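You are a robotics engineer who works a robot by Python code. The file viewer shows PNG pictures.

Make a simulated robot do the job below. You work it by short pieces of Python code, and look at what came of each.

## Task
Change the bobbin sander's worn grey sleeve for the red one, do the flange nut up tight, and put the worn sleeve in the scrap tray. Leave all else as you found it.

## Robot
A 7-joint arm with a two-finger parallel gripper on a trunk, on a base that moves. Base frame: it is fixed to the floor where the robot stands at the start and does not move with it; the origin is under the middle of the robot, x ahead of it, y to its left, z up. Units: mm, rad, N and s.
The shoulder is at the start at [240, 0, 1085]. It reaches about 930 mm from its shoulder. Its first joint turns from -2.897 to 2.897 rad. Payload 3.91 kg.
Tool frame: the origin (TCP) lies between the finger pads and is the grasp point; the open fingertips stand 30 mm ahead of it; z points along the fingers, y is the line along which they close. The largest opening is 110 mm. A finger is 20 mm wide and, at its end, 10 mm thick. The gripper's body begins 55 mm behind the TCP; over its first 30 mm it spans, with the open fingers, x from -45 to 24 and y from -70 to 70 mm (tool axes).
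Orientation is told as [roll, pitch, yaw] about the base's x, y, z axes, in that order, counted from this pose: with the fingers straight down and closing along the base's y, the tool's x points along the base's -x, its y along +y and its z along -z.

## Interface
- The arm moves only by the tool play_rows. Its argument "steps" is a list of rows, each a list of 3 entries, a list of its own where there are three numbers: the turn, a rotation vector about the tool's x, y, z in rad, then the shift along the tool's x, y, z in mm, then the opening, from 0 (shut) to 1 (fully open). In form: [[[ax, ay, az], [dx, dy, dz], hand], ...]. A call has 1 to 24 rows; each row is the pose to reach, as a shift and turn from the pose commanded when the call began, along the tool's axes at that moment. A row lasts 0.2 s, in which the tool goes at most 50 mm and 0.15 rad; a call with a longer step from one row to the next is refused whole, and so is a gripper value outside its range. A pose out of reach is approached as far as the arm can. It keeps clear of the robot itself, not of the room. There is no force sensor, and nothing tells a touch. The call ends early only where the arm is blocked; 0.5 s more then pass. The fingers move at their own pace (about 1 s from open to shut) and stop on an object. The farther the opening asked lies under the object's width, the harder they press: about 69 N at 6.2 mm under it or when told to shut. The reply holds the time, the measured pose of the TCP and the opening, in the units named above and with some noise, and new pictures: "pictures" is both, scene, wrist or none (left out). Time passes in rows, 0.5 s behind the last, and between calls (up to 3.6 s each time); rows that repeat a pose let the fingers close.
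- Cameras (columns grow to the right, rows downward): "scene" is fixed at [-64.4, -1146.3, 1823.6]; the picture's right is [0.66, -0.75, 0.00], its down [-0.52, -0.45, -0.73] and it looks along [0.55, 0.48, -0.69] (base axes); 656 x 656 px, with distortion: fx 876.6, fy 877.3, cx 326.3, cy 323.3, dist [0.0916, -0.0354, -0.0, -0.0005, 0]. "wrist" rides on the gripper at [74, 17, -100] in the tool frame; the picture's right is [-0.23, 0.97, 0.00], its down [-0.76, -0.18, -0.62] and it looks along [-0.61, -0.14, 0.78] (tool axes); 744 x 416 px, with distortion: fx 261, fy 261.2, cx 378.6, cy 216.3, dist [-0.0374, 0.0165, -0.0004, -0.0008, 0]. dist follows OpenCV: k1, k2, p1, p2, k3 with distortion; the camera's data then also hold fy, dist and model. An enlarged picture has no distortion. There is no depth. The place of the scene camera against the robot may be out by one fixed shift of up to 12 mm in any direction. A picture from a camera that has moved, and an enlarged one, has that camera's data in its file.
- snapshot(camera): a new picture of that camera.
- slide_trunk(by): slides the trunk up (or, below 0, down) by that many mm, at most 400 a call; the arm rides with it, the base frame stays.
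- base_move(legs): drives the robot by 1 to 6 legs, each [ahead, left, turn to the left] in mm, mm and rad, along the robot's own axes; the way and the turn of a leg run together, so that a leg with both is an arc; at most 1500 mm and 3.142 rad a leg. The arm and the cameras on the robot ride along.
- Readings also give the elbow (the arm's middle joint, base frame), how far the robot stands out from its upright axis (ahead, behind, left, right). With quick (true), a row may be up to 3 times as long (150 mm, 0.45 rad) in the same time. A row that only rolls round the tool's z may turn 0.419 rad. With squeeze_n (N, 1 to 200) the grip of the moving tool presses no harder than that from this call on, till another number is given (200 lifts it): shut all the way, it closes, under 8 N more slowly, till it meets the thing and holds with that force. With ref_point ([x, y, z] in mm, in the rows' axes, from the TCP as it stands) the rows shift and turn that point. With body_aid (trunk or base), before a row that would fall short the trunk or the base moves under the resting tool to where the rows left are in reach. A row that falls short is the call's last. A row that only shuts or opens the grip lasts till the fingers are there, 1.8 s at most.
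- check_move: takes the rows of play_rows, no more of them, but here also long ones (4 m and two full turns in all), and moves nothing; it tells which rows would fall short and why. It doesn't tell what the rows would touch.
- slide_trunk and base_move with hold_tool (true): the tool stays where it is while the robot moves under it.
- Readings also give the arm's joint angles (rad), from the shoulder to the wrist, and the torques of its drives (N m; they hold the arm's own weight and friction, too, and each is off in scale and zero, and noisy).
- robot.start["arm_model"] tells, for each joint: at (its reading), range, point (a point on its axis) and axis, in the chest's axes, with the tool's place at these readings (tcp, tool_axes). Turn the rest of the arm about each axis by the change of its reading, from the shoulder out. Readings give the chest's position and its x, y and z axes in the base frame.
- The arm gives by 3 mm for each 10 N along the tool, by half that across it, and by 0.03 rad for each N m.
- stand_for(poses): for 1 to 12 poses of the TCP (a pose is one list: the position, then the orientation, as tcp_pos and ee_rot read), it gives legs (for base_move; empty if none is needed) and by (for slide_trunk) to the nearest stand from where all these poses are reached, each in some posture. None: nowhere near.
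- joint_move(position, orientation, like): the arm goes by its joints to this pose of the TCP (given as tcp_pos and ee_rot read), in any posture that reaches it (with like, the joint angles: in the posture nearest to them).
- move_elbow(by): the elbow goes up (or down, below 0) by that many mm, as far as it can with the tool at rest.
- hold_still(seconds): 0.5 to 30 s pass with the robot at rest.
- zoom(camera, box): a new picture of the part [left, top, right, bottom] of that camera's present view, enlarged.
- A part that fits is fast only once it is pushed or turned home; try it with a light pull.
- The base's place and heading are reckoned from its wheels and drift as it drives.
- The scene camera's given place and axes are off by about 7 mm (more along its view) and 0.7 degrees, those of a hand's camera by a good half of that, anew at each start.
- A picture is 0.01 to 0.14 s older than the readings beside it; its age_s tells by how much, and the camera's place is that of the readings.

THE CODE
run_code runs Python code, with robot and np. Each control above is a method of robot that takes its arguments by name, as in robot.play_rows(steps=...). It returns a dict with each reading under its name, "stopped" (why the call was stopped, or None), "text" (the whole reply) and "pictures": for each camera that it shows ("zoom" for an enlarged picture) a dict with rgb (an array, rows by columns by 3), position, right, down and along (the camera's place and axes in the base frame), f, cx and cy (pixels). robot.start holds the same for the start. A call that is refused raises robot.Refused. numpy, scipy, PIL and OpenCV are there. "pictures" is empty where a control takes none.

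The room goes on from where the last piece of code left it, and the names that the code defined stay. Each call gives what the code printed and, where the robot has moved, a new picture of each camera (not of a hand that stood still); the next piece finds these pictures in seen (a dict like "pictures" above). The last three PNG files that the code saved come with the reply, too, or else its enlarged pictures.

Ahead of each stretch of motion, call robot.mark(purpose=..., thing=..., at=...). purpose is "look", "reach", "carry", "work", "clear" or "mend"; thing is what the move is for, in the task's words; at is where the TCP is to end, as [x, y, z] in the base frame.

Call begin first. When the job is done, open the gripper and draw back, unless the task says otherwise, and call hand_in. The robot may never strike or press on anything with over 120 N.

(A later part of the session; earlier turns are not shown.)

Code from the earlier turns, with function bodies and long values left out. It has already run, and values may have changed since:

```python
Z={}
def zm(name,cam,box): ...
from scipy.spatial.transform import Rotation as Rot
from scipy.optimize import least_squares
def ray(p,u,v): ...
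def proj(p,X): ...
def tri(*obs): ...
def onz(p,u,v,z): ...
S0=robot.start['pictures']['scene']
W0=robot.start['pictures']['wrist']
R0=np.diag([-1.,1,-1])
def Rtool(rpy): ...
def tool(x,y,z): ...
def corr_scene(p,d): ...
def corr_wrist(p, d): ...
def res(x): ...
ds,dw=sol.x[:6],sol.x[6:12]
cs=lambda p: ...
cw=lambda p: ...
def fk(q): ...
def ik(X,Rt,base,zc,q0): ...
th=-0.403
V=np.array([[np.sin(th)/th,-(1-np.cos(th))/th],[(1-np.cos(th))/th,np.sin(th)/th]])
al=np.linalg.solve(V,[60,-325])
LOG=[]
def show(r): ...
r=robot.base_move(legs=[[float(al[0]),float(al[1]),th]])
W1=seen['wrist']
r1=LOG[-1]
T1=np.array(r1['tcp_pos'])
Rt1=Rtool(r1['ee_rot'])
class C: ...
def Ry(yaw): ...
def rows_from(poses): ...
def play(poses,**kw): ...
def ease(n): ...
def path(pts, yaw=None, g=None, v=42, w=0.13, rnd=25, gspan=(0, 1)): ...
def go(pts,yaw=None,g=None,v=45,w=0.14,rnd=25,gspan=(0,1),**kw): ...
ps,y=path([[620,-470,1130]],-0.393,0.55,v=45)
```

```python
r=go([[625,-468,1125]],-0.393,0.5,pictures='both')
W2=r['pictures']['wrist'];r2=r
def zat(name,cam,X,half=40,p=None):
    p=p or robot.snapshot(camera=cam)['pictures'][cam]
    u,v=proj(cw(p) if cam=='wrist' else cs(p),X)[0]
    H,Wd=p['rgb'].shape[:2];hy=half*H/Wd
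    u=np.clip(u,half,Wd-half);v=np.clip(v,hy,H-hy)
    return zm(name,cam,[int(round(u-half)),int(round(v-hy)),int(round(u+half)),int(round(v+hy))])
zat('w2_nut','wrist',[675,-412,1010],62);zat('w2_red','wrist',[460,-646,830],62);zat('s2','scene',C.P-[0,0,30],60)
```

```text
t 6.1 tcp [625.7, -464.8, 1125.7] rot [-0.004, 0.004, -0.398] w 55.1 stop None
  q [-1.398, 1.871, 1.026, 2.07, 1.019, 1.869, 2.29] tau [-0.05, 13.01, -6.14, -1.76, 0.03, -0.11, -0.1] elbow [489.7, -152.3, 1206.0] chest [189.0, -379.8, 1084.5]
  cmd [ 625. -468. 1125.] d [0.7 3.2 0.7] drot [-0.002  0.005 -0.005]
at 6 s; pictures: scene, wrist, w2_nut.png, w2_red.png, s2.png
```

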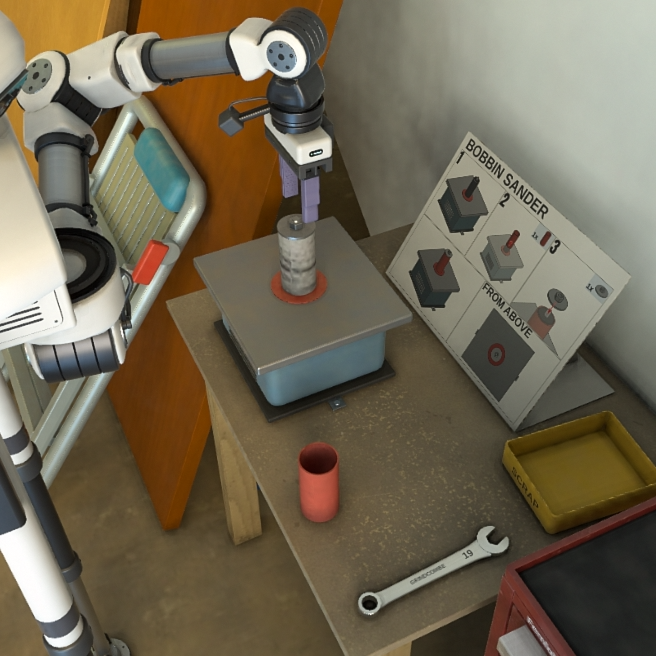

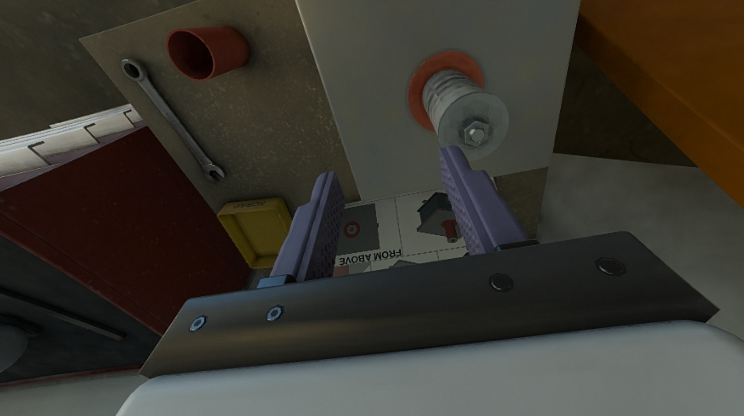

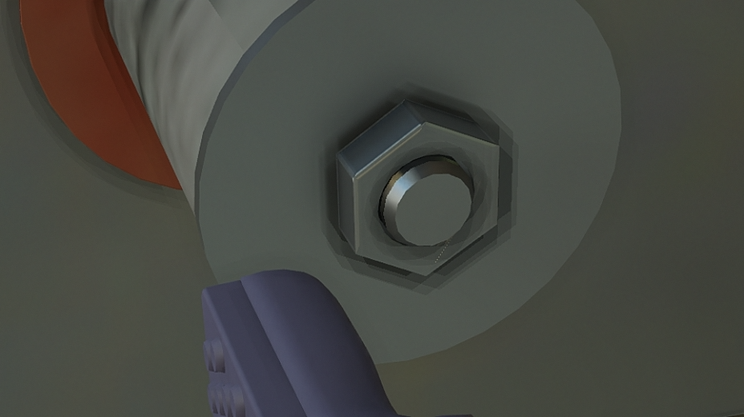

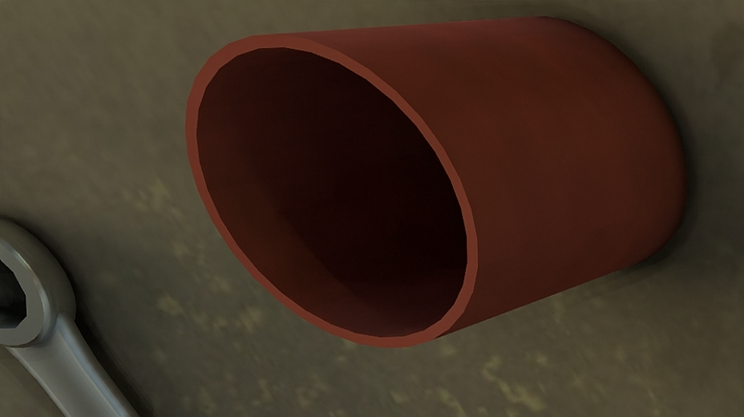

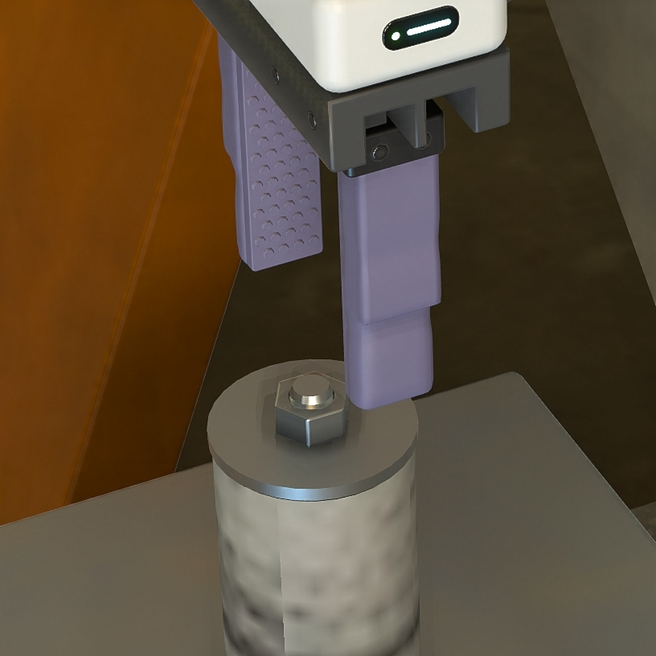

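```python
zm('w2_fing','wrist',[315,130,465,214])
T2=np.array(r2['tcp_pos']);Rt2=Rtool(r2['ee_rot'])
print(Rt2.T@(W2['position']-T2), Rt2.T@W2['right'],Rt2.T@W2['down'],Rt2.T@W2['along'])
print(tri((cw(Z['w2_nut']),435,210),(cs(Z['s_nut']),328,258)))
print(tri((cw(Z['w2_red']),331,190),(cw(Z['w1_a']),578,170)))
for r in (robot.start,r1,r2):
    p,R,_=fk(np.array(r['joint angles']));Rc=np.array(r['chest axes']).T
    print(Rc@p+r['chest position'],r['tcp_pos'],Rot.from_matrix(Rc@R@R0.T).as_euler('xyz'),r['ee_rot'])
```

```text
[  73.171   17.6   -101.179] [-0.226  0.974 -0.   ] [-0.761 -0.177 -0.624] [-0.608 -0.14   0.781]
(array([ 680.61 , -405.339, 1013.023]), [1.57, 1.57])
(array([ 459.404, -639.138,  851.114]), [0.72, 0.72])
[ 426.157 -297.878 1234.007] [425.8, -297.1, 1234.7] [0.    0.002 0.001] [0.001, 0.001, -0.001]
[ 332.781 -766.808 1233.789] [334.2, -767.2, 1233.5] [ 0.001  0.003 -0.405] [0.0, -0.001, -0.406]
[ 626.791 -464.294 1126.54 ] [625.7, -464.8, 1125.7] [-0.003  0.005 -0.396] [-0.004, 0.004, -0.398]
at 6 s; pictures: w2_fing.png
```

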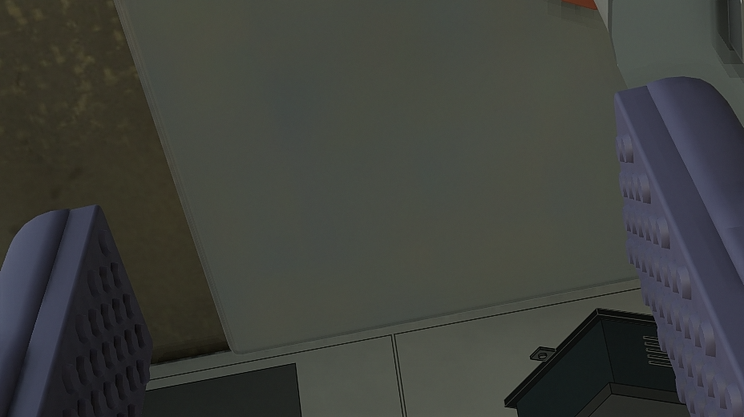

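```python
MC=np.array([[-0.227,0.974,0],[-0.7614,-0.1777,-0.6235],[-0.607,-0.1415,0.7818]]).T
u_,_,vt_=np.linalg.svd(MC);MC=u_@vt_;MP=np.array([73.7,16.7,-100.2])
def toolpose(p):
    Cc=np.c_[p['right'],p['down'],p['along']];u_,_,vt_=np.linalg.svd(Cc);R=u_@vt_@MC.T
    return np.array(p['position'])-R@MP,R
VIEW={'w0':W0,'w1':W1,'w2':W2}
OBS={'stud':[('s',Z['s_nut'],328,258),('w0',Z['w_nut'],360,286),('w2',Z['w2_nut'],435,210)],
'hexA':[('s',Z['s_nut'],256,300),('w0',Z['w_nut'],368,217),('w2',Z['w2_nut'],424,123)],
'hexB':[('s',Z['s_nut'],322,326),('w0',Z['w_nut'],300,236),('w2',Z['w2_nut'],355,179)],
'hexC':[('s',Z['s_nut'],401,256),('w0',Z['w_nut'],355,319),('w2',Z['w2_nut'],429,275)],
'hexAb':[('s',Z['s_nut'],259,356),('w0',Z['w_nut'],372,170),('w2',Z['w2_nut'],405,99)],
'red':[('s',Z['s_red'],318,185),('w0',Z['w_red'],310,268),('w1',Z['w1_a'],578,170),('w2',Z['w2_red'],335,190)],
'ring':[('s',Z['wrench'],89,452),('w0',W0,148,101),('w1',Z['w1_a'],165,198),('w2',W2,130,69)],
'tray':[('s',Z['s_tray'],255,497),('w0',Z['w_tray'],265,134),('w1',Z['w1_tray'],126,212)],
'tray2':[('s',Z['s_tray'],70,205),('w1',Z['w1_tray'],320,194)],
'tray3':[('s',Z['s_tray'],470,83),('w1',Z['w1_tray'],311,366)],
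'card':[('s',Z['s_tray'],104,167),('w1',Z['w1_tray'],359,200)],
'tc1':[('s',S0,166,301),('w0',W0,466,126)],
'tc2':[('w0',Z['wcab'],172,50),('w1',Z['w1_a'],30,106),('w2',W2,78,39)],
'sa':[('s',S0,194,258),('w0',W0,436,168)],'sb':[('s',S0,258,371),('w0',W0,288,144)],
'sc':[('s',S0,411,314),('w0',W0,292,246),('w2',Z['w2_fing'],233,352)],'sd':[('s',S0,335,217),('w0',W0,406,260),('w2',W2,550,166)]}
# finger corners: (camera view, picture, tool view, side, x, opening, u, v)
FING=[('w0',Z['w_fl'],'w0',-1,10,110,438,157),('w0',Z['w_fl'],'w0',-1,-10,110,542,355),('w0',Z['w_fr'],'w0',1,10,110,173,130),('w0',Z['w_fr'],'w0',1,-10,110,164,372),
('w2',Z['w2_fing'],'w2',-1,10,55,99,205),('w2',Z['w2_fing'],'w2',-1,-10,55,153,346),('w2',Z['w2_fing'],'w2',1,10,55,615,93),('w2',Z['w2_fing'],'w2',1,-10,55,627,250),
('s',Z['s_fing'],'w0',1,10,110,186,397),('s',Z['s_fing'],'w0',1,-10,110,253,364),('s',Z['s1_fing'],'w1',1,10,110,93,181),('s',Z['s2'],'w2',1,10,55,254,271),('s',Z['s2'],'w2',1,-10,55,323,250)]
def moved(p,Rm,t):
    q=dict(p)
    for k in('right','down','along'):q[k]=Rm@np.array(p[k])
    q['position']=Rm@np.array(p['position'])+t;return q
def BA(verbose=True):
    global ds,dw,PTS,NU
    names=list(OBS);vs=list(VIEW);nv=len(vs)
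    X0=np.array([tri(*[((cs(p) if t=='s' else cw(p)),u,v) for t,p,u,v in OBS[n]])[0] for n in names])
    TP={v:toolpose(VIEW[v]) for v in vs}
    def unpack(x):
        ds,dw,g,d0=x[:6],x[6:12],x[12:14],x[14:17];nu=x[17:17+6*nv].reshape(-1,6);P=x[17+6*nv:].reshape(-1,3);M={}
        for v,n in zip(vs,nu):
            Rm=Rot.from_rotvec(n[:3]).as_matrix();t=TP[v][0]-Rm@TP[v][0]+n[3:]
            if v=='w0':
                Rz=Rot.from_euler('z',d0[2]).as_matrix();Rm=Rz@Rm;t=Rz@t+[d0[0],d0[1],0]
            M[v]=(Rm,t)
        return ds,dw,g,d0,nu,P,M
    def res(x):
        ds,dw,g,d0,nu,P,M=unpack(x);r=[]
        cc=lambda t,p: corr_scene(p,ds) if t=='s' else moved(corr_wrist(p,dw),*M[t])
        for n,X in zip(names,P):
            for t,p,u,v in OBS[n]:
                s=1.0 if p['f']<1000 else (2.5 if n[:3] in('stu','hex') else 4)
                r+=list((proj(cc(t,p),X)[0]-[u,v])/s)
        for t,p,tv,sd,xx,op,u,v in FING:
            X=TP[tv][0]+TP[tv][1]@np.array([xx*(1+g[1]/10),sd*(op/2+g[0]),30]);X=M[tv][0]@X+M[tv][1]
            r+=list((proj(cc(t,p),X)[0]-[u,v])/3.5)
        r+=list(ds[:3]/0.01)+list(ds[3:]/10)+list(dw[:3]/0.006)+list(dw[3:]/3)+[g[0]/1.5,g[1]/0.5]+list(d0/[8,8,0.01])+list((nu/[.001,.001,.001,.6,.6,.6]).ravel())
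        d=dict(zip(names,P));zs=np.array([d[k][2] for k in('sa','sb','sc','sd')]);r+=list((zs-zs.mean())/1)
        r+=[(d['tc1'][2]-d['tc2'][2])/1.5]+list((d['hexA']-d['hexAb'])[:2]/0.3)+[(np.linalg.norm(d['hexA']-d['hexC'])-21.9)/0.3]
        return np.array(r)
    x0=np.r_[ds,dw,np.zeros(5+6*nv),X0.ravel()]
    sc=np.r_[[.01]*3,[5]*3,[.01]*3,[5]*3,1,1,5,5,.01,np.tile([.001]*3+[1]*3,nv),[5]*X0.size]
    s=least_squares(res,x0,x_scale=sc,loss='soft_l1')
    ds,dw,g,d0,nu,P,M=unpack(s.x);PTS=dict(zip(names,P));NU=M
    cov=np.linalg.inv(s.jac.T@s.jac);sd=np.sqrt(np.diag(cov))
    print('ds',ds,'dw',dw,sd[6:12],'g',g,'d0',d0,'cost',s.cost,len(s.fun));print(nu)
    for n,X,e in zip(names,P,sd[17+6*nv:].reshape(-1,3)):print(n,X,e)
    print(np.round(s.fun,1))
BA()
```

```text
ds [  0.001   0.015   0.004 -13.22   -1.024  -2.054] dw [ 0.001 -0.003  0.001 -5.     0.584  4.779] [0.004 0.004 0.002 0.6   0.611 1.044] g [ 0.783 -0.303] d0 [-2.712  4.009  0.002] cost 13.062173500715424 163
[[-0.    -0.     0.    -0.014  0.02   0.359]
 [ 0.     0.     0.    -0.081  0.246 -0.021]
 [ 0.    -0.     0.     0.126 -0.267 -0.316]]
stud [ 674.645 -408.7   1020.626] [0.987 0.89  1.262]
hexA [ 664.343 -404.821 1017.465] [0.949 0.888 1.233]
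hexB [ 666.091 -415.402 1017.286] [0.963 0.873 1.245]
hexC [ 684.765 -412.822 1017.239] [0.97  0.9   1.253]
hexAb [ 664.312 -404.83  1008.025] [0.954 0.894 1.269]
red [ 459.939 -641.903  848.949] [1.588 1.38  1.771]
ring [ 385.127 -797.007  752.126] [2.215 2.018 2.593]
tray [ 637.396 -916.598  783.086] [3.135 2.124 3.343]
tray2 [ 702.141 -798.025  786.551] [4.391 1.918 5.032]
tray3 [ 855.702 -880.199  784.625] [5.213 2.298 4.942]
card [ 760.715 -782.421  741.217] [5.226 2.119 5.811]
tc1 [ 604.203 -135.819  736.243] [3.238 3.073 3.568]
tc2 [ 314.596 -828.36   736.064] [2.403 2.463 3.357]
sa [ 610.032 -231.088  886.137] [2.362 2.272 2.518]
sb [ 500.324 -487.964  885.44 ] [2.01  2.162 2.491]
sc [ 739.458 -586.96   886.676] [2.335 1.839 2.429]
sd [ 850.707 -330.149  885.732] [3.063 2.01  2.533]
[-0.   0.   0.1  0.1 -0.1 -0.   0.3  0.  -0.3  0.   0.3 -0.3  0.   0.1 -0.1  0.   0.1 -0.  -0.  -0.1  0.2  0.1 -0.4 -0.2  0.1 -0.4  0.2 -0.4 -0.2
  0.1 -0.4  0.1  0.2 -0.   0.  -0.3 -0.1  0.6 -0.2  0.  -0.2  0.1  0.  -0.5  0.1  0.5 -0.1  0.6 -0.3 -0.6  0.4  0.3  0.  -0.1 -0.  -0.   0.2 -0.6
 -0.2 -0.2 -0.   0.   0.   0.  -0.3  0.7  0.2  0.9 -0.9  0.7  0.1 -0.2  0.6 -0.7 -0.1  0.9  0.4  0.6 -0.5 -0.7 -1.   0.4  1.   0.7  0.6 -0.1  0.2
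 -0.6 -0.7 -1.  -0.1 -0.1 -0.4  0.3  0.  -0.2 -0.2 -0.   0.3  0.4 -0.1  0.8  0.  -0.5 -0.1 -0.7 -0.4 -0.   0.5  0.   0.1  0.3  0.3 -0.1  0.1  0.
 -0.5  0.  -0.4  0.3  0.1  1.5  0.4 -1.3 -0.1 -0.2  0.2 -0.5  0.1 -1.7  0.2  1.6  0.5 -0.6 -0.3  0.5  0.2 -0.4 -0.   0.  -0.   0.   0.6  0.2  0.1
  0.1 -0.1  0.4 -0.   0.  -0.1  0.1  0.2 -0.4 -0.5  0.1 -0.6  0.7 -0.3  0.1  0.1  0.   0.1]
at 6 s; pictures: none, as the robot has not moved
```

```python
def meas(r):
    p,R,_=fk(np.array(r['joint angles']));Rc=np.array(r['chest axes']).T
    Ps=[np.array(r['tcp_pos']),Rc@p+r['chest position']];Rs=[Rtool(r['ee_rot']),Rc@R]
    if 'wrist' in r['pictures']:
        a,b=toolpose(r['pictures']['wrist']);Ps.append(a);Rs.append(b)
    return np.array(Ps),np.array([Rot.from_matrix(x@R0.T).as_euler('xyz') for x in Rs])
print(meas(r1),meas(r2))
C.P=C.P+[0.8,2.5,0.7]
AXY=np.array([674.6,-408.7])
r=go([[*AXY,1068]],-0.3735,0.36,pictures='both');r3=r;W3=r['pictures']['wrist'];print(meas(r))
zat('w3_nut','wrist',[*AXY,1025],70);zat('s3','scene',[*AXY,1030],45)
```

```text
(array([[ 334.2  , -767.2  , 1233.5  ],
       [ 332.781, -766.808, 1233.789]]), array([[-0.   , -0.001, -0.406],
       [ 0.001,  0.003, -0.405]])) (array([[ 625.7  , -464.8  , 1125.7  ],
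       [ 626.791, -464.294, 1126.54 ],
       [ 626.698, -464.096, 1126.734]]), array([[-0.004,  0.004, -0.398],
       [-0.003,  0.005, -0.396],
       [-0.004,  0.003, -0.397]]))
t 7.2 tcp [672.6, -409.7, 1068.2] rot [0.0, 0.003, -0.38] w 39.9 stop None
  q [-1.499, 1.805, 1.185, 2.042, 1.176, 1.796, 2.482] tau [-0.68, 14.1, -7.13, -1.45, 0.07, -0.11, -0.06] elbow [469.0, -125.7, 1181.6] chest [188.5, -380.8, 1084.4]
  cmd [ 674.6 -408.7 1068. ] d [-2.  -1.   0.2] drot [ 0.001  0.003 -0.006]
(array([[ 672.6  , -409.7  , 1068.2  ],
       [ 672.856, -410.624, 1068.535],
       [ 673.489, -411.915, 1068.999]]), array([[-0.   ,  0.003, -0.38 ],
       [-0.   ,  0.004, -0.38 ],
       [-0.   ,  0.006, -0.381]]))
at 7 s; pictures: scene, wrist, w3_nut.png, s3.png
```

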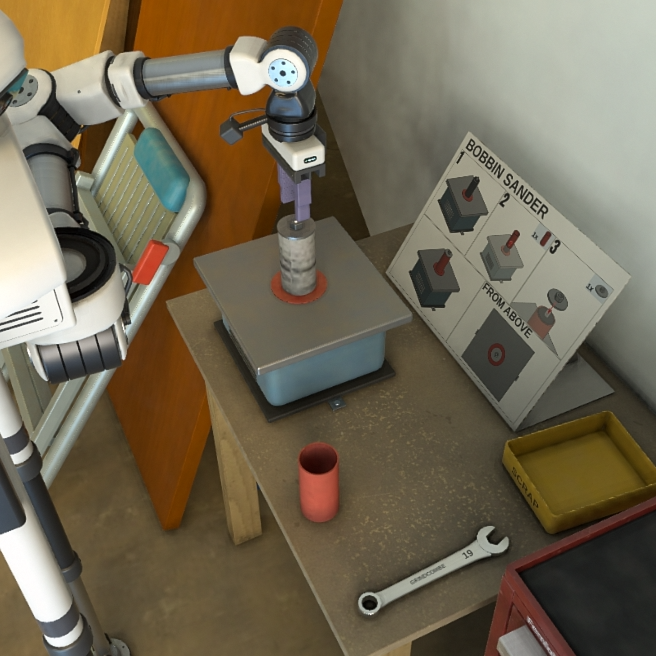

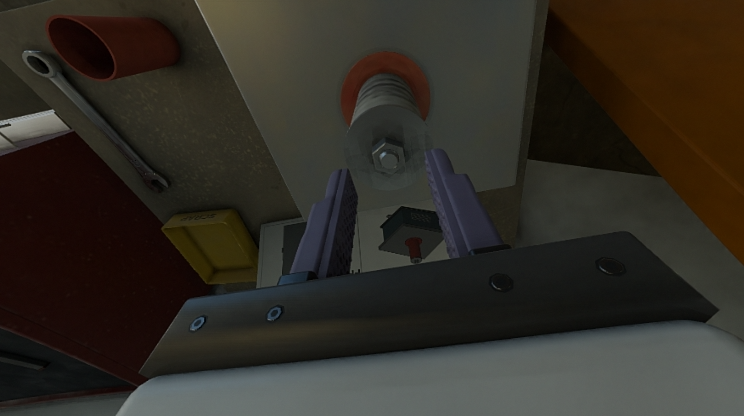

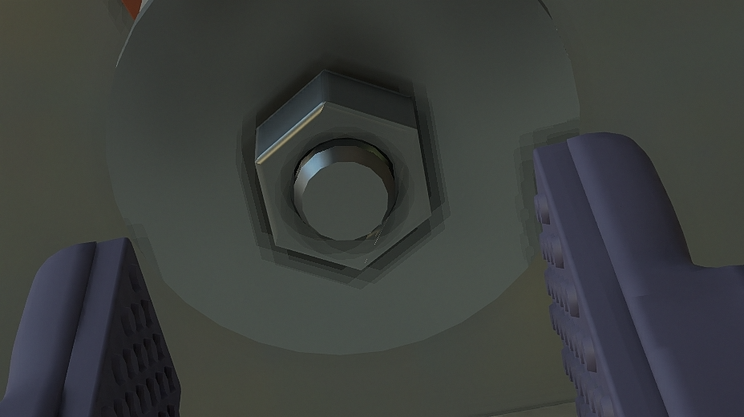

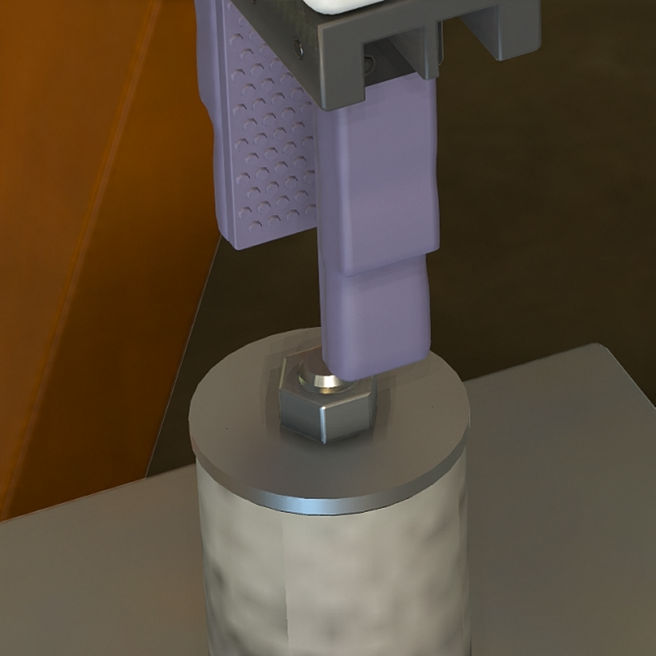

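```python
VIEW['w3']=W3
for n,uv in dict(stud=(344,201),hexA=(325,103),hexB=(256,164),hexC=(361,270),hexAb=(325,69)).items():OBS[n].append(('w3',Z['w3_nut'],*uv))
FING+=[('w3',Z['w3_nut'],'w3',-1,10,39.7,129,238),('w3',Z['w3_nut'],'w3',1,10,39.7,533,147),('w3',Z['w3_nut'],'w3',-1,-10,39.7,180,386),('s',Z['s3'],'w3',1,10,39.7,237,251)]
BA()
P3,R3=toolpose(W3);Rm,t=NU['w3'];P3=Rm@P3+t;R3=Rm@R3
print(P3,R3.T@(PTS['stud']-P3),R3.T@((PTS['hexA']+PTS['hexC'])/2-P3),R3.T@(PTS['hexA']-PTS['hexC']))
```

```text
ds [  0.001   0.016   0.002 -13.001   0.747  -2.735] dw [ 0.001 -0.006  0.001 -4.601  0.612  4.727] [0.003 0.004 0.002 0.583 0.536 0.824] g [ 0.837 -0.329] d0 [-1.816  2.861  0.001] cost 17.474196466473728 187
[[-0.     0.     0.    -0.01   0.015  0.179]
 [ 0.    -0.     0.    -0.035  0.095 -0.002]
 [-0.    -0.    -0.    -0.065 -2.097 -0.26 ]
 [ 0.    -0.     0.     0.142  0.735  0.079]]
stud [ 673.919 -410.874 1021.398] [0.667 1.022 0.907]
hexA [ 663.878 -406.874 1018.105] [0.63  1.014 0.883]
hexB [ 665.52  -417.504 1017.992] [0.644 1.008 0.887]
hexC [ 684.132 -415.054 1017.946] [0.657 1.032 0.893]
hexAb [ 663.869 -406.842 1008.564] [0.642 1.021 0.922]
red [ 459.279 -643.216  850.449] [1.404 1.355 1.619]
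ring [ 384.215 -797.842  754.272] [2.036 1.959 2.395]
tray [ 635.42  -917.377  785.047] [2.957 2.041 2.951]
tray2 [ 700.489 -799.309  787.836] [4.187 1.868 4.669]
tray3 [ 853.675 -881.584  785.678] [4.941 2.231 4.506]
card [ 758.834 -783.923  742.612] [4.991 2.066 5.41 ]
tc1 [ 603.751 -139.336  738.468] [2.993 3.042 3.418]
tc2 [ 313.793 -829.035  738.319] [2.225 2.42  3.216]
sa [ 609.79  -233.778  887.282] [2.205 2.261 2.278]
sb [ 499.933 -489.648  886.597] [1.889 2.133 2.258]
sc [ 738.246 -588.89   887.829] [2.162 1.883 2.177]
sd [ 849.304 -333.161  886.873] [2.81  2.022 2.291]
[-0.2 -0.  -0.2  0.  -0.5 -0.1  0.5  0.2  0.3 -0.1 -0.1  0.   0.4 -0.2 -0.2 -0.3  0.  -0.  -0.2  0.  -0.   0.   0.1 -0.1  0.1 -0.1 -0.1  0.1 -0.7
  0.   0.6 -0.1  0.1 -0.3  0.6 -0.6  0.   0.1 -0.6  0.3 -0.3  0.1  0.3 -0.   0.  -0.2 -0.2  0.4 -0.2  0.  -0.2  0.1 -0.  -0.5  0.1  0.4 -0.2  0.5
 -0.2 -0.7  0.3  0.4 -0.   0.   0.   0.   0.1 -0.5 -0.1 -0.2 -0.1  0.2  0.   0.1 -0.3  0.6  0.2  0.9 -0.8  0.8 -0.  -0.2  0.6 -0.8 -0.1  0.9  0.4
  0.6 -0.5 -0.7 -1.   0.4  1.1  0.7  0.7 -0.1  0.2 -0.6 -0.8 -0.9 -0.2 -0.1 -0.4  0.3  0.1  0.  -0.2 -0.1  0.4  0.2  0.2  0.5 -0.1 -0.4 -0.2 -0.7
 -0.4 -0.1  0.6 -0.2 -0.   0.4  0.2  0.   0.  -0.1 -0.3  0.2 -0.3  0.5 -0.1 -0.6 -0.6  0.7  0.3  0.6  0.2  0.2  0.1  1.6  0.2 -1.3  0.1 -0.3  0.2
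 -0.9  0.1 -1.5  0.2  1.6  0.6 -0.7 -0.2  0.4  0.1 -0.2  0.1  0.  -0.   0.   0.3  0.1 -0.   0.1 -0.1  0.2 -0.  -0.1 -0.  -0.  -0.1 -3.5 -0.4  0.
 -0.   0.   0.2  1.2  0.1  0.1 -0.5  0.7 -0.3  0.1  0.  -0.1 -0.2]
[ 673.631 -411.18  1069.078] [-0.42   0.412 47.678] [-0.552  0.362 51.05 ] [21.844  0.074 -0.037]
at 7 s; pictures: none, as the robot has not moved
```

```python
C.R=Rot.from_rotvec([0,0.003,0]).as_matrix()@C.R
AXY=AXY+(Ry(C.yaw)@[-0.4,0.4,0])[:2]
ZG=1068-29.0
robot.mark(purpose='reach',thing='flange nut',at=[*AXY,ZG])
ps,y=path([[*AXY,ZG]],g=0.27,v=14)
ps+=[(ps[-1][0],ps[-1][1],0.0)]
r=play(ps,pictures='both');print(meas(r))
zat('w4','wrist',[*AXY,1012],80);zat('s4','scene',[*AXY,1015],40)
```

```text
t 8.8 tcp [673.3, -410.5, 1037.8] rot [0.002, 0.0, -0.375] w 18.1 stop None
  q [-1.513, 1.777, 1.246, 2.087, 1.229, 1.744, 2.471] tau [0.27, 13.14, -7.66, -0.2, -0.71, -0.68, -0.02] elbow [469.7, -121.3, 1169.4] chest [188.6, -379.3, 1085.9]
  cmd [ 675.118 -408.474 1039.   ] d [-1.818 -2.026 -1.2  ] drot [ 0.002 -0.001 -0.001]
(array([[ 673.3  , -410.5  , 1037.8  ],
       [ 673.3  , -408.295, 1038.751],
       [ 674.13 , -411.319, 1038.837]]), array([[ 0.002,  0.   , -0.375],
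       [ 0.002,  0.   , -0.373],
       [-0.   , -0.   , -0.374]]))
at 9 s; pictures: scene, wrist, w4.png, s4.png
```

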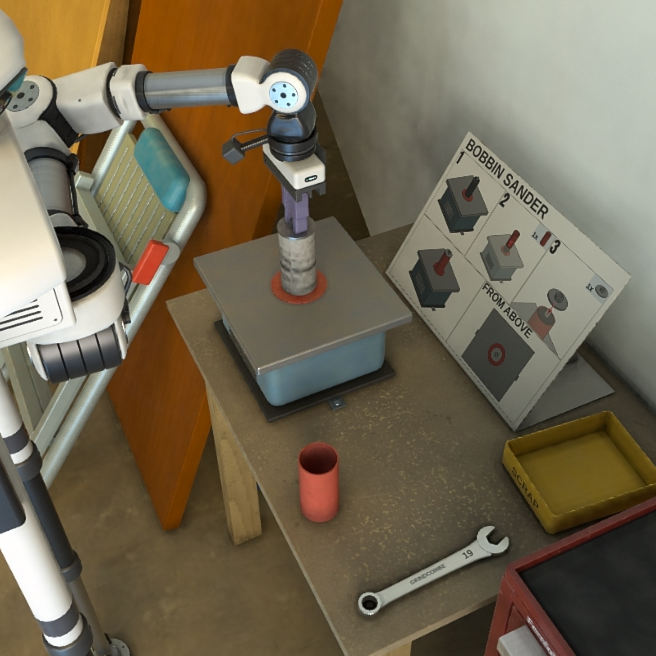

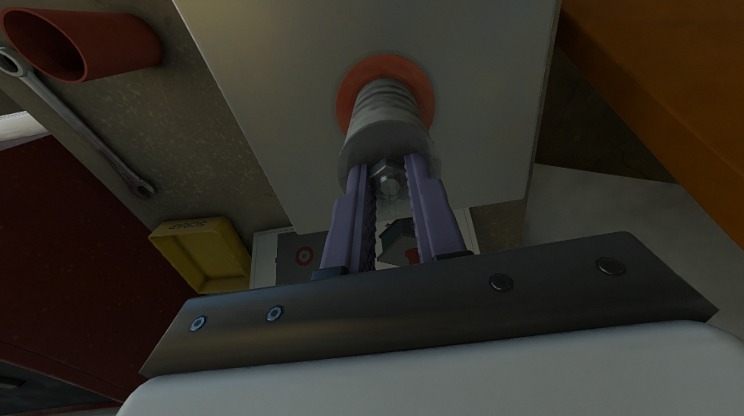

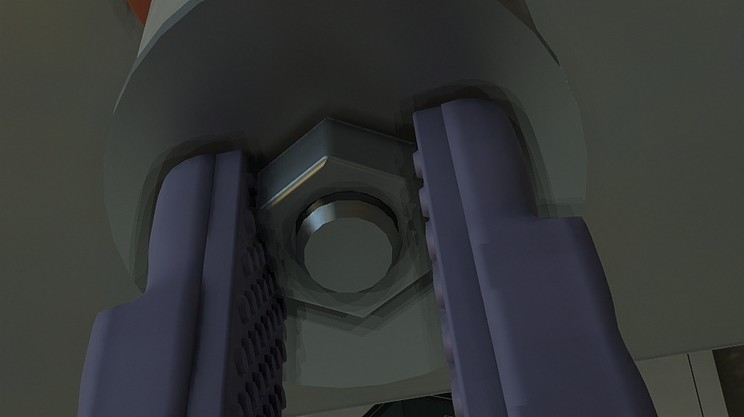

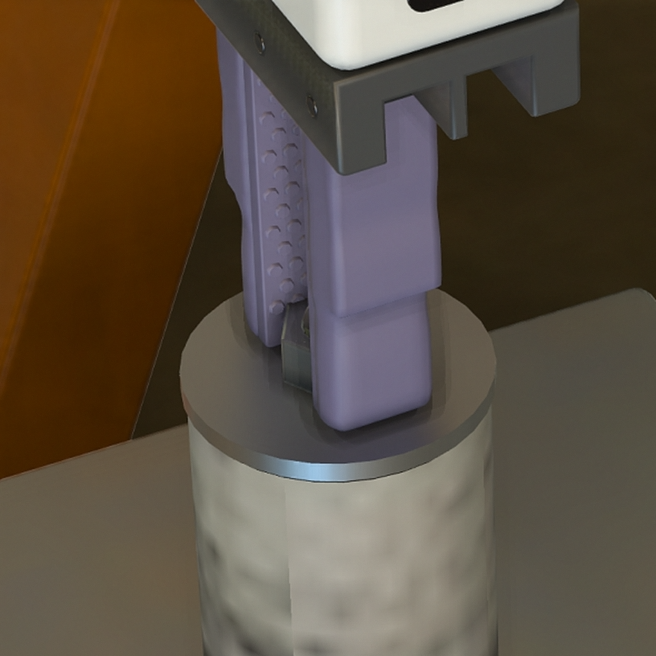

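```python
robot.mark(purpose='work',thing='flange nut',at=[*AXY,ZG])
def turn(dyaw,dz=0,w=0.3,pre=[],post=[],P=None,**kw):
    n=int(np.ceil(abs(dyaw)/w));P0=C.P if P is None else np.array(P)
    ps=[(P0+[0,0,dz*s],Ry(C.yaw+s*dyaw),C.g) for s in np.arange(1,n+1)/n]
    r=play(ps,**kw);C.yaw+=dyaw;return r
r=turn(0.09,w=0.03,pictures='both')
zat('w5','wrist',[*AXY,1012],80);zat('s5','scene',[*AXY,990],55)
```

```text
t 9.7 tcp [673.7, -410.7, 1037.8] rot [0.005, -0.001, -0.32] w 18.8 stop None
  q [-1.511, 1.784, 1.251, 2.086, 1.227, 1.738, 2.421] tau [0.12, 13.51, -6.42, -0.78, -0.63, -0.73, -1.16] elbow [466.4, -124.4, 1174.0] chest [188.4, -379.3, 1086.0]
  cmd [ 675.118 -408.474 1039.   ] d [-1.418 -2.226 -1.2  ] drot [ 0.004 -0.002 -0.036]
at 10 s; pictures: scene, wrist, w5.png, s5.png
```

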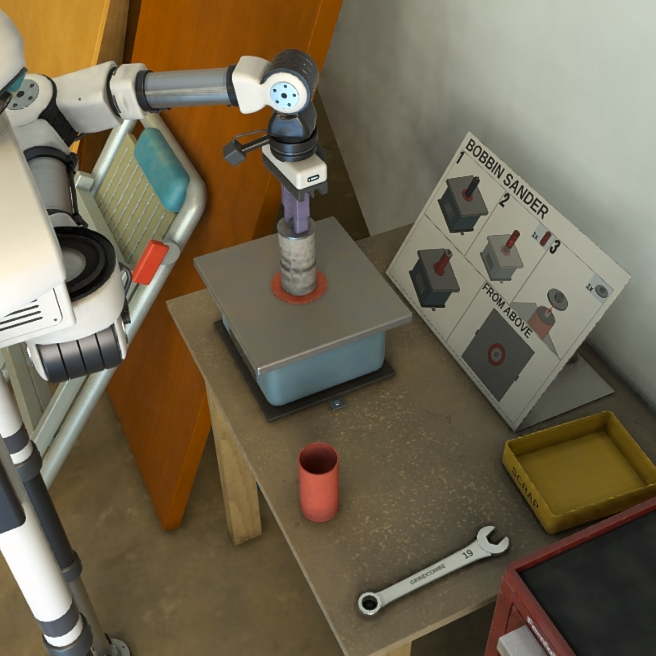

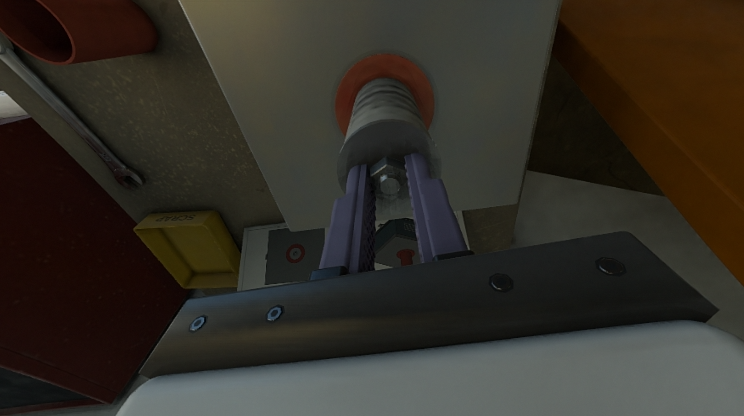

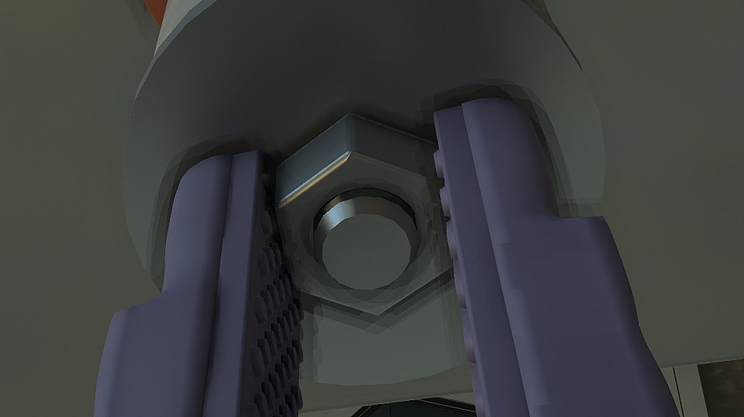

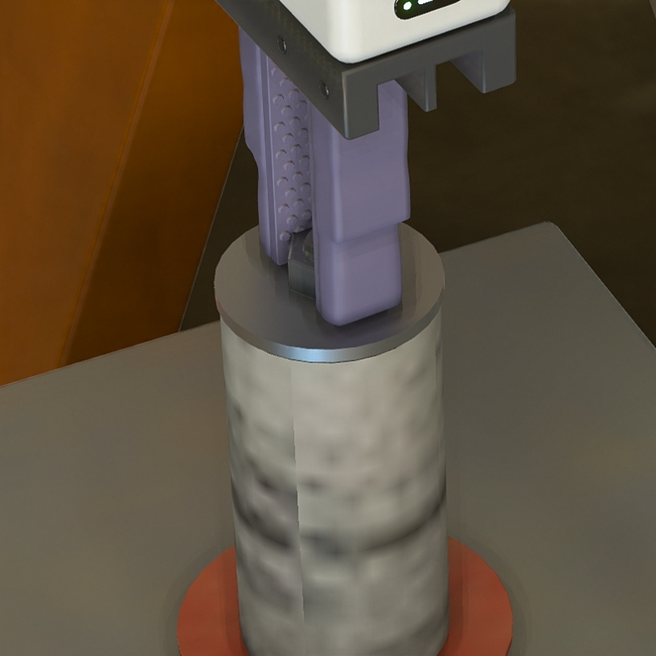

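```python
r=turn(0.12,w=0.04,pictures='both')
zat('w6','wrist',[*AXY,1012],80);zat('s6','scene',[*AXY,990],55)
```

```text
t 10.7 tcp [673.1, -410.5, 1037.7] rot [0.002, -0.005, -0.192] w 19.7 stop None
  q [-1.522, 1.798, 1.255, 2.091, 1.22, 1.719, 2.295] tau [-0.89, 14.03, -7.34, -0.88, -0.6, -0.57, -0.97] elbow [464.1, -119.8, 1177.1] chest [188.6, -379.4, 1085.8]
  cmd [ 675.118 -408.474 1039.   ] d [-2.018 -2.026 -1.3  ] drot [ 0.001 -0.005 -0.028]
at 11 s; pictures: scene, wrist, w6.png, s6.png
```

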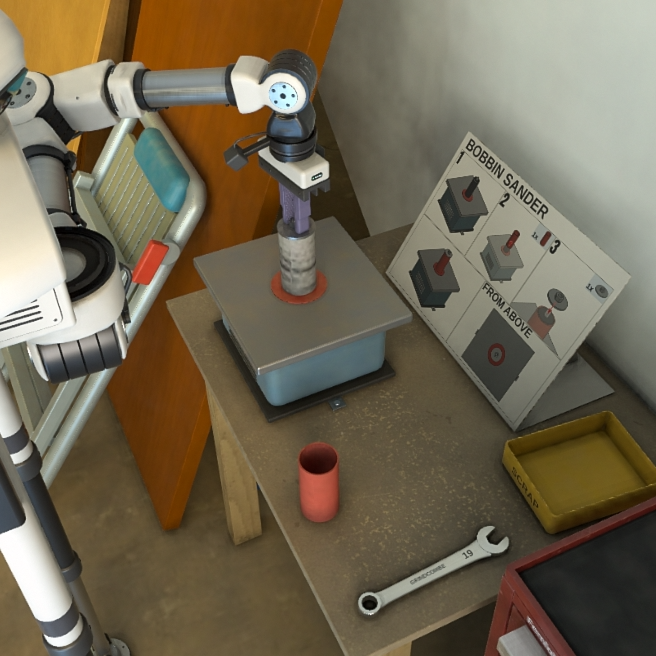

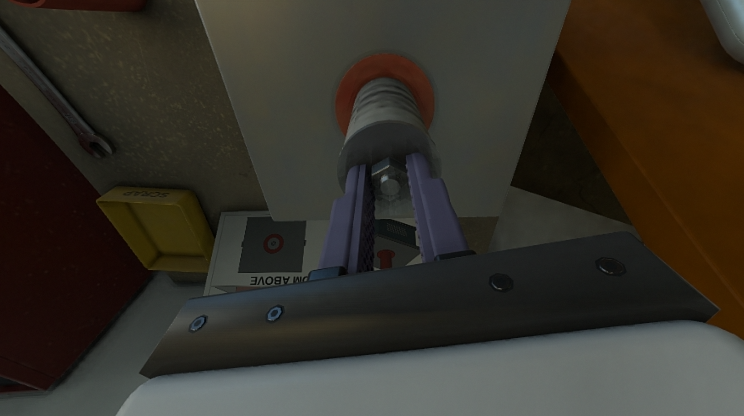

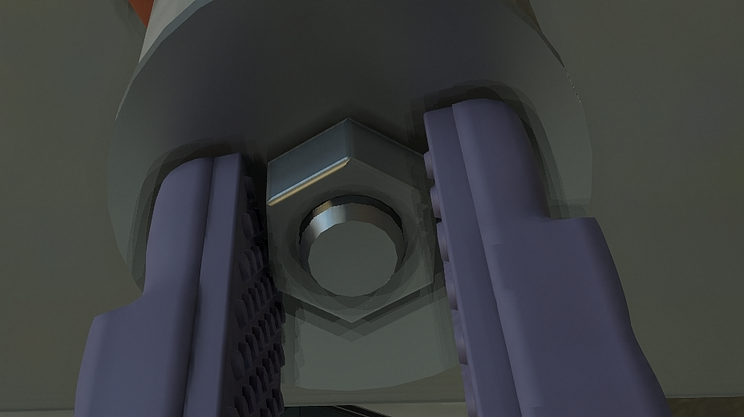

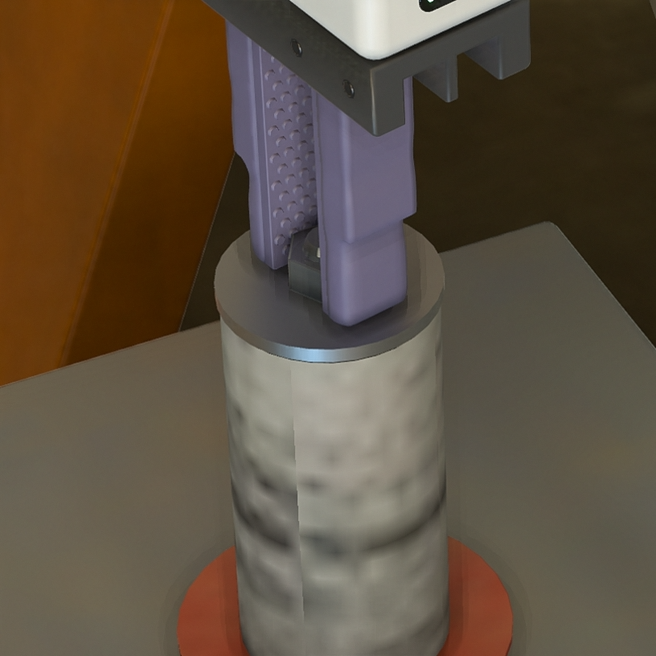

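```python
r=turn(-0.21-0.16,w=0.06,pictures='both')
zat('w7','wrist',[*AXY,1012],80);zat('s7','scene',[*AXY,990],55)
```

```text
t 12.4 tcp [673.8, -408.7, 1038.2] rot [0.002, -0.002, -0.501] w 18.8 stop None
  q [-1.503, 1.754, 1.236, 2.086, 1.243, 1.765, 2.594] tau [-0.22, 13.29, -6.74, 0.44, 0.01, 0.04, 1.0] elbow [471.5, -122.3, 1165.3] chest [188.3, -379.7, 1085.9]
  cmd [ 675.118 -408.474 1039.   ] d [-1.318 -0.226 -0.8  ] drot [ 0.001 -0.003  0.033]
at 12 s; pictures: scene, wrist, w7.png, s7.png
```

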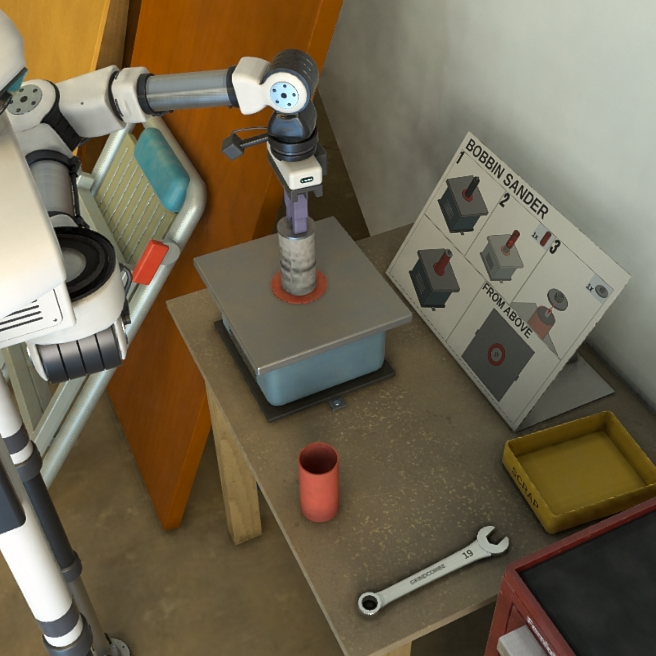

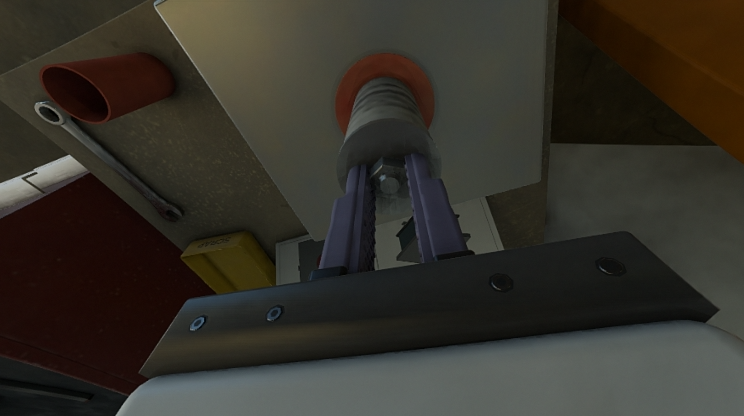

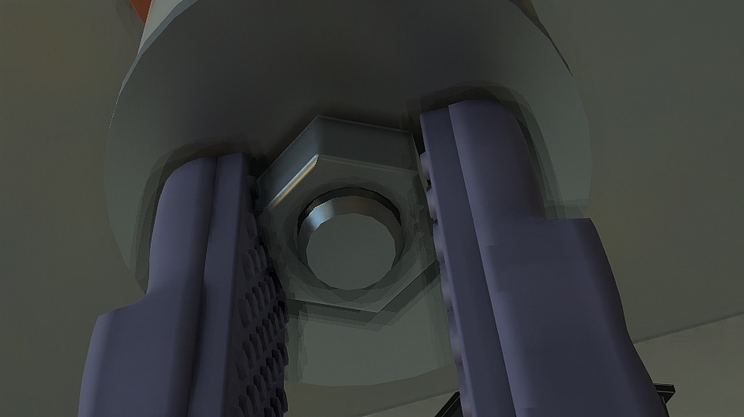

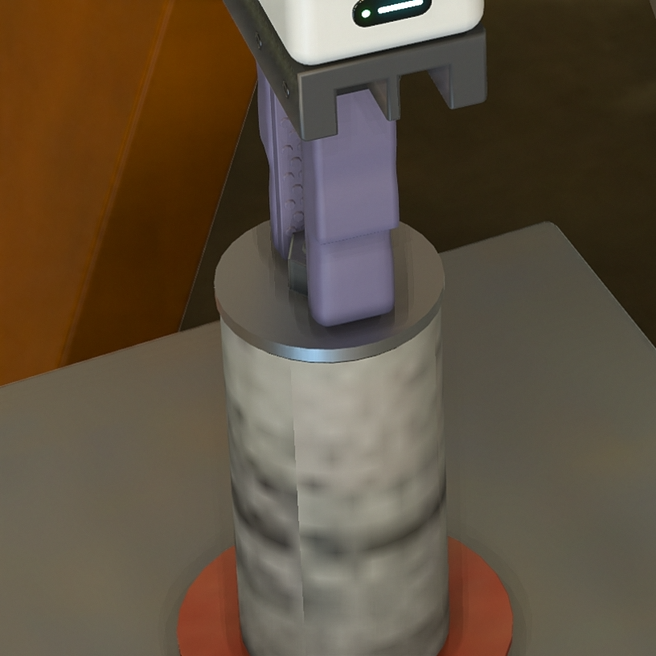

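```python
robot.mark(purpose='clear',thing='flange nut',at=[*AXY,1085])
ps=[(C.P.copy(),Ry(-0.49),0.36)]*2
r=play(ps,pictures='none');C.yaw=-0.49
robot.mark(purpose='reach',thing='spanner',at=[457,-824,769])
r=go([[*AXY,1095],[500,-730,1040],[442,-818,890]],-0.345,0.45,rnd=40,pictures='both');r8=r;W8=r['pictures']['wrist'];print(meas(r))
zat('w8_ring','wrist',[384,-798,750],62);zat('w8_open','wrist',[578,-868,745],62);zat('w8_mid','wrist',[470,-828,745],150)
```

```text
t 13.2 tcp [673.7, -410.2, 1038.8] rot [0.002, -0.003, -0.49] w 39.9 stop None
  q [-1.504, 1.756, 1.234, 2.089, 1.241, 1.761, 2.576] tau [-0.74, 13.56, -7.09, -1.16, 0.03, -0.06, -0.01] elbow [471.6, -121.6, 1163.2] chest [188.4, -379.6, 1085.9]
  cmd [ 675.118 -408.474 1039.   ] d [-1.418 -1.726 -0.2  ] drot [ 0.    -0.004  0.   ]
t 17.3 tcp [439.6, -820.7, 889.8] rot [0.002, -0.002, -0.343] w 53.7 stop None
  q [-0.23, 1.798, 1.688, 2.063, 1.422, 1.365, 1.278] tau [-0.34, 14.78, -7.82, -0.01, -0.11, -0.09, 0.03] elbow [620.6, -516.4, 1164.6] chest [188.3, -380.2, 1085.9]
  cmd [ 442. -818.  890.] d [-2.4 -2.7 -0.2] drot [ 0.001 -0.003  0.002]
(array([[ 439.6  , -820.7  ,  889.8  ],
       [ 437.711, -819.763,  888.607],
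       [ 438.654, -821.247,  888.931]]), array([[ 0.002, -0.002, -0.343],
       [ 0.003, -0.   , -0.346],
       [ 0.002, -0.001, -0.347]]))
at 17 s; pictures: scene, wrist, w8_ring.png, w8_open.png, w8_mid.png
```

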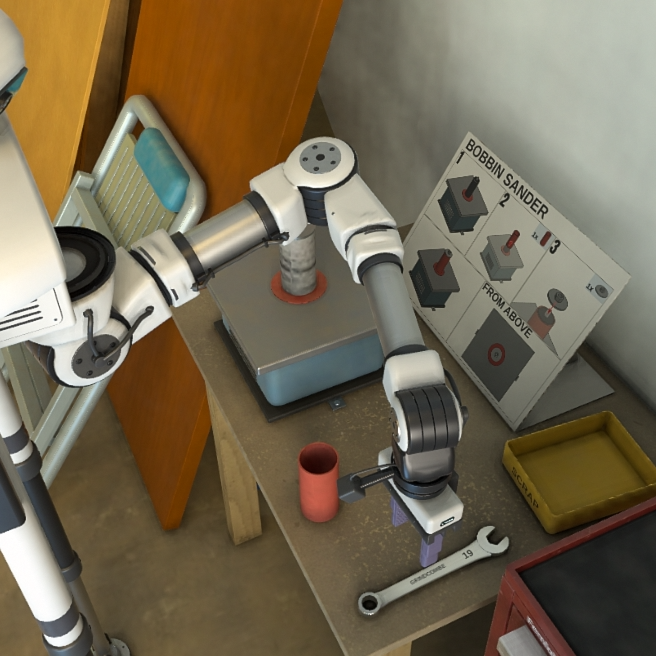

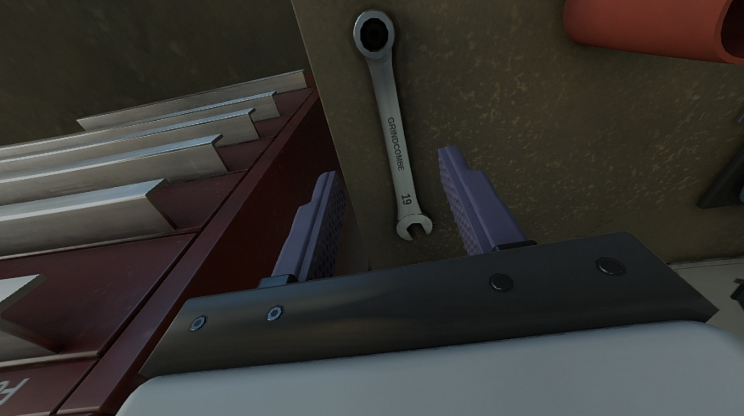

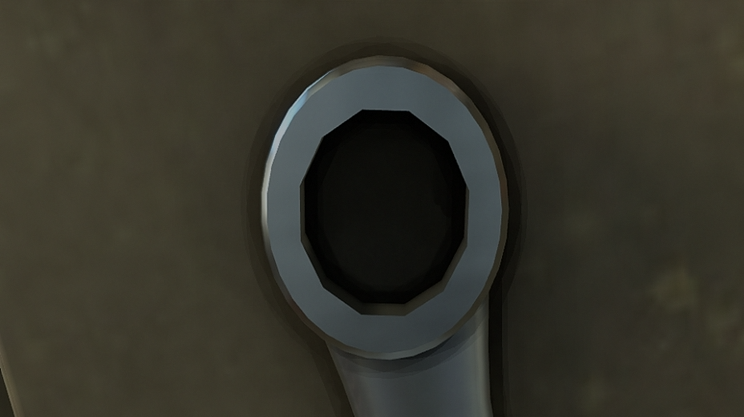

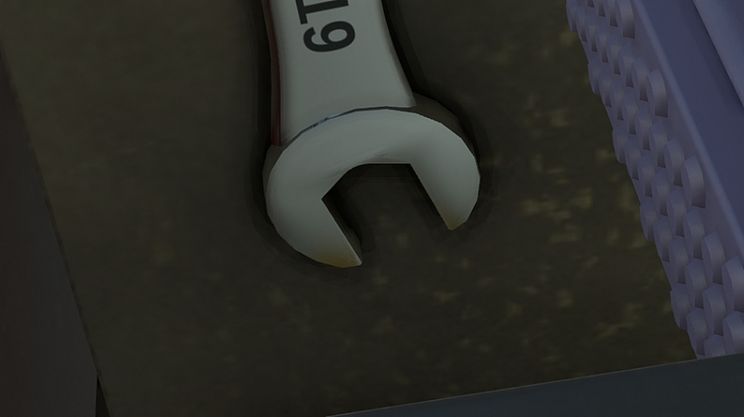

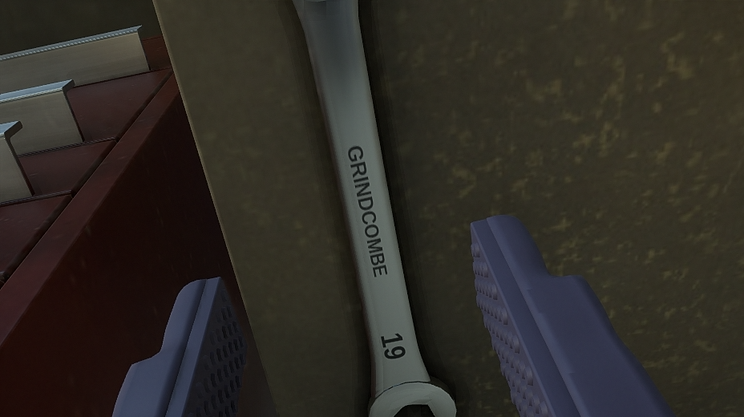

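```python
zm('s_open','scene',[462,512,522,572]);zm('s_ring','scene',[345,570,405,630]);zm('w8_open2','wrist',[384,208,446,243])
```

```text
at 17 s; pictures: s_open.png, s_ring.png, w8_open2.png
```

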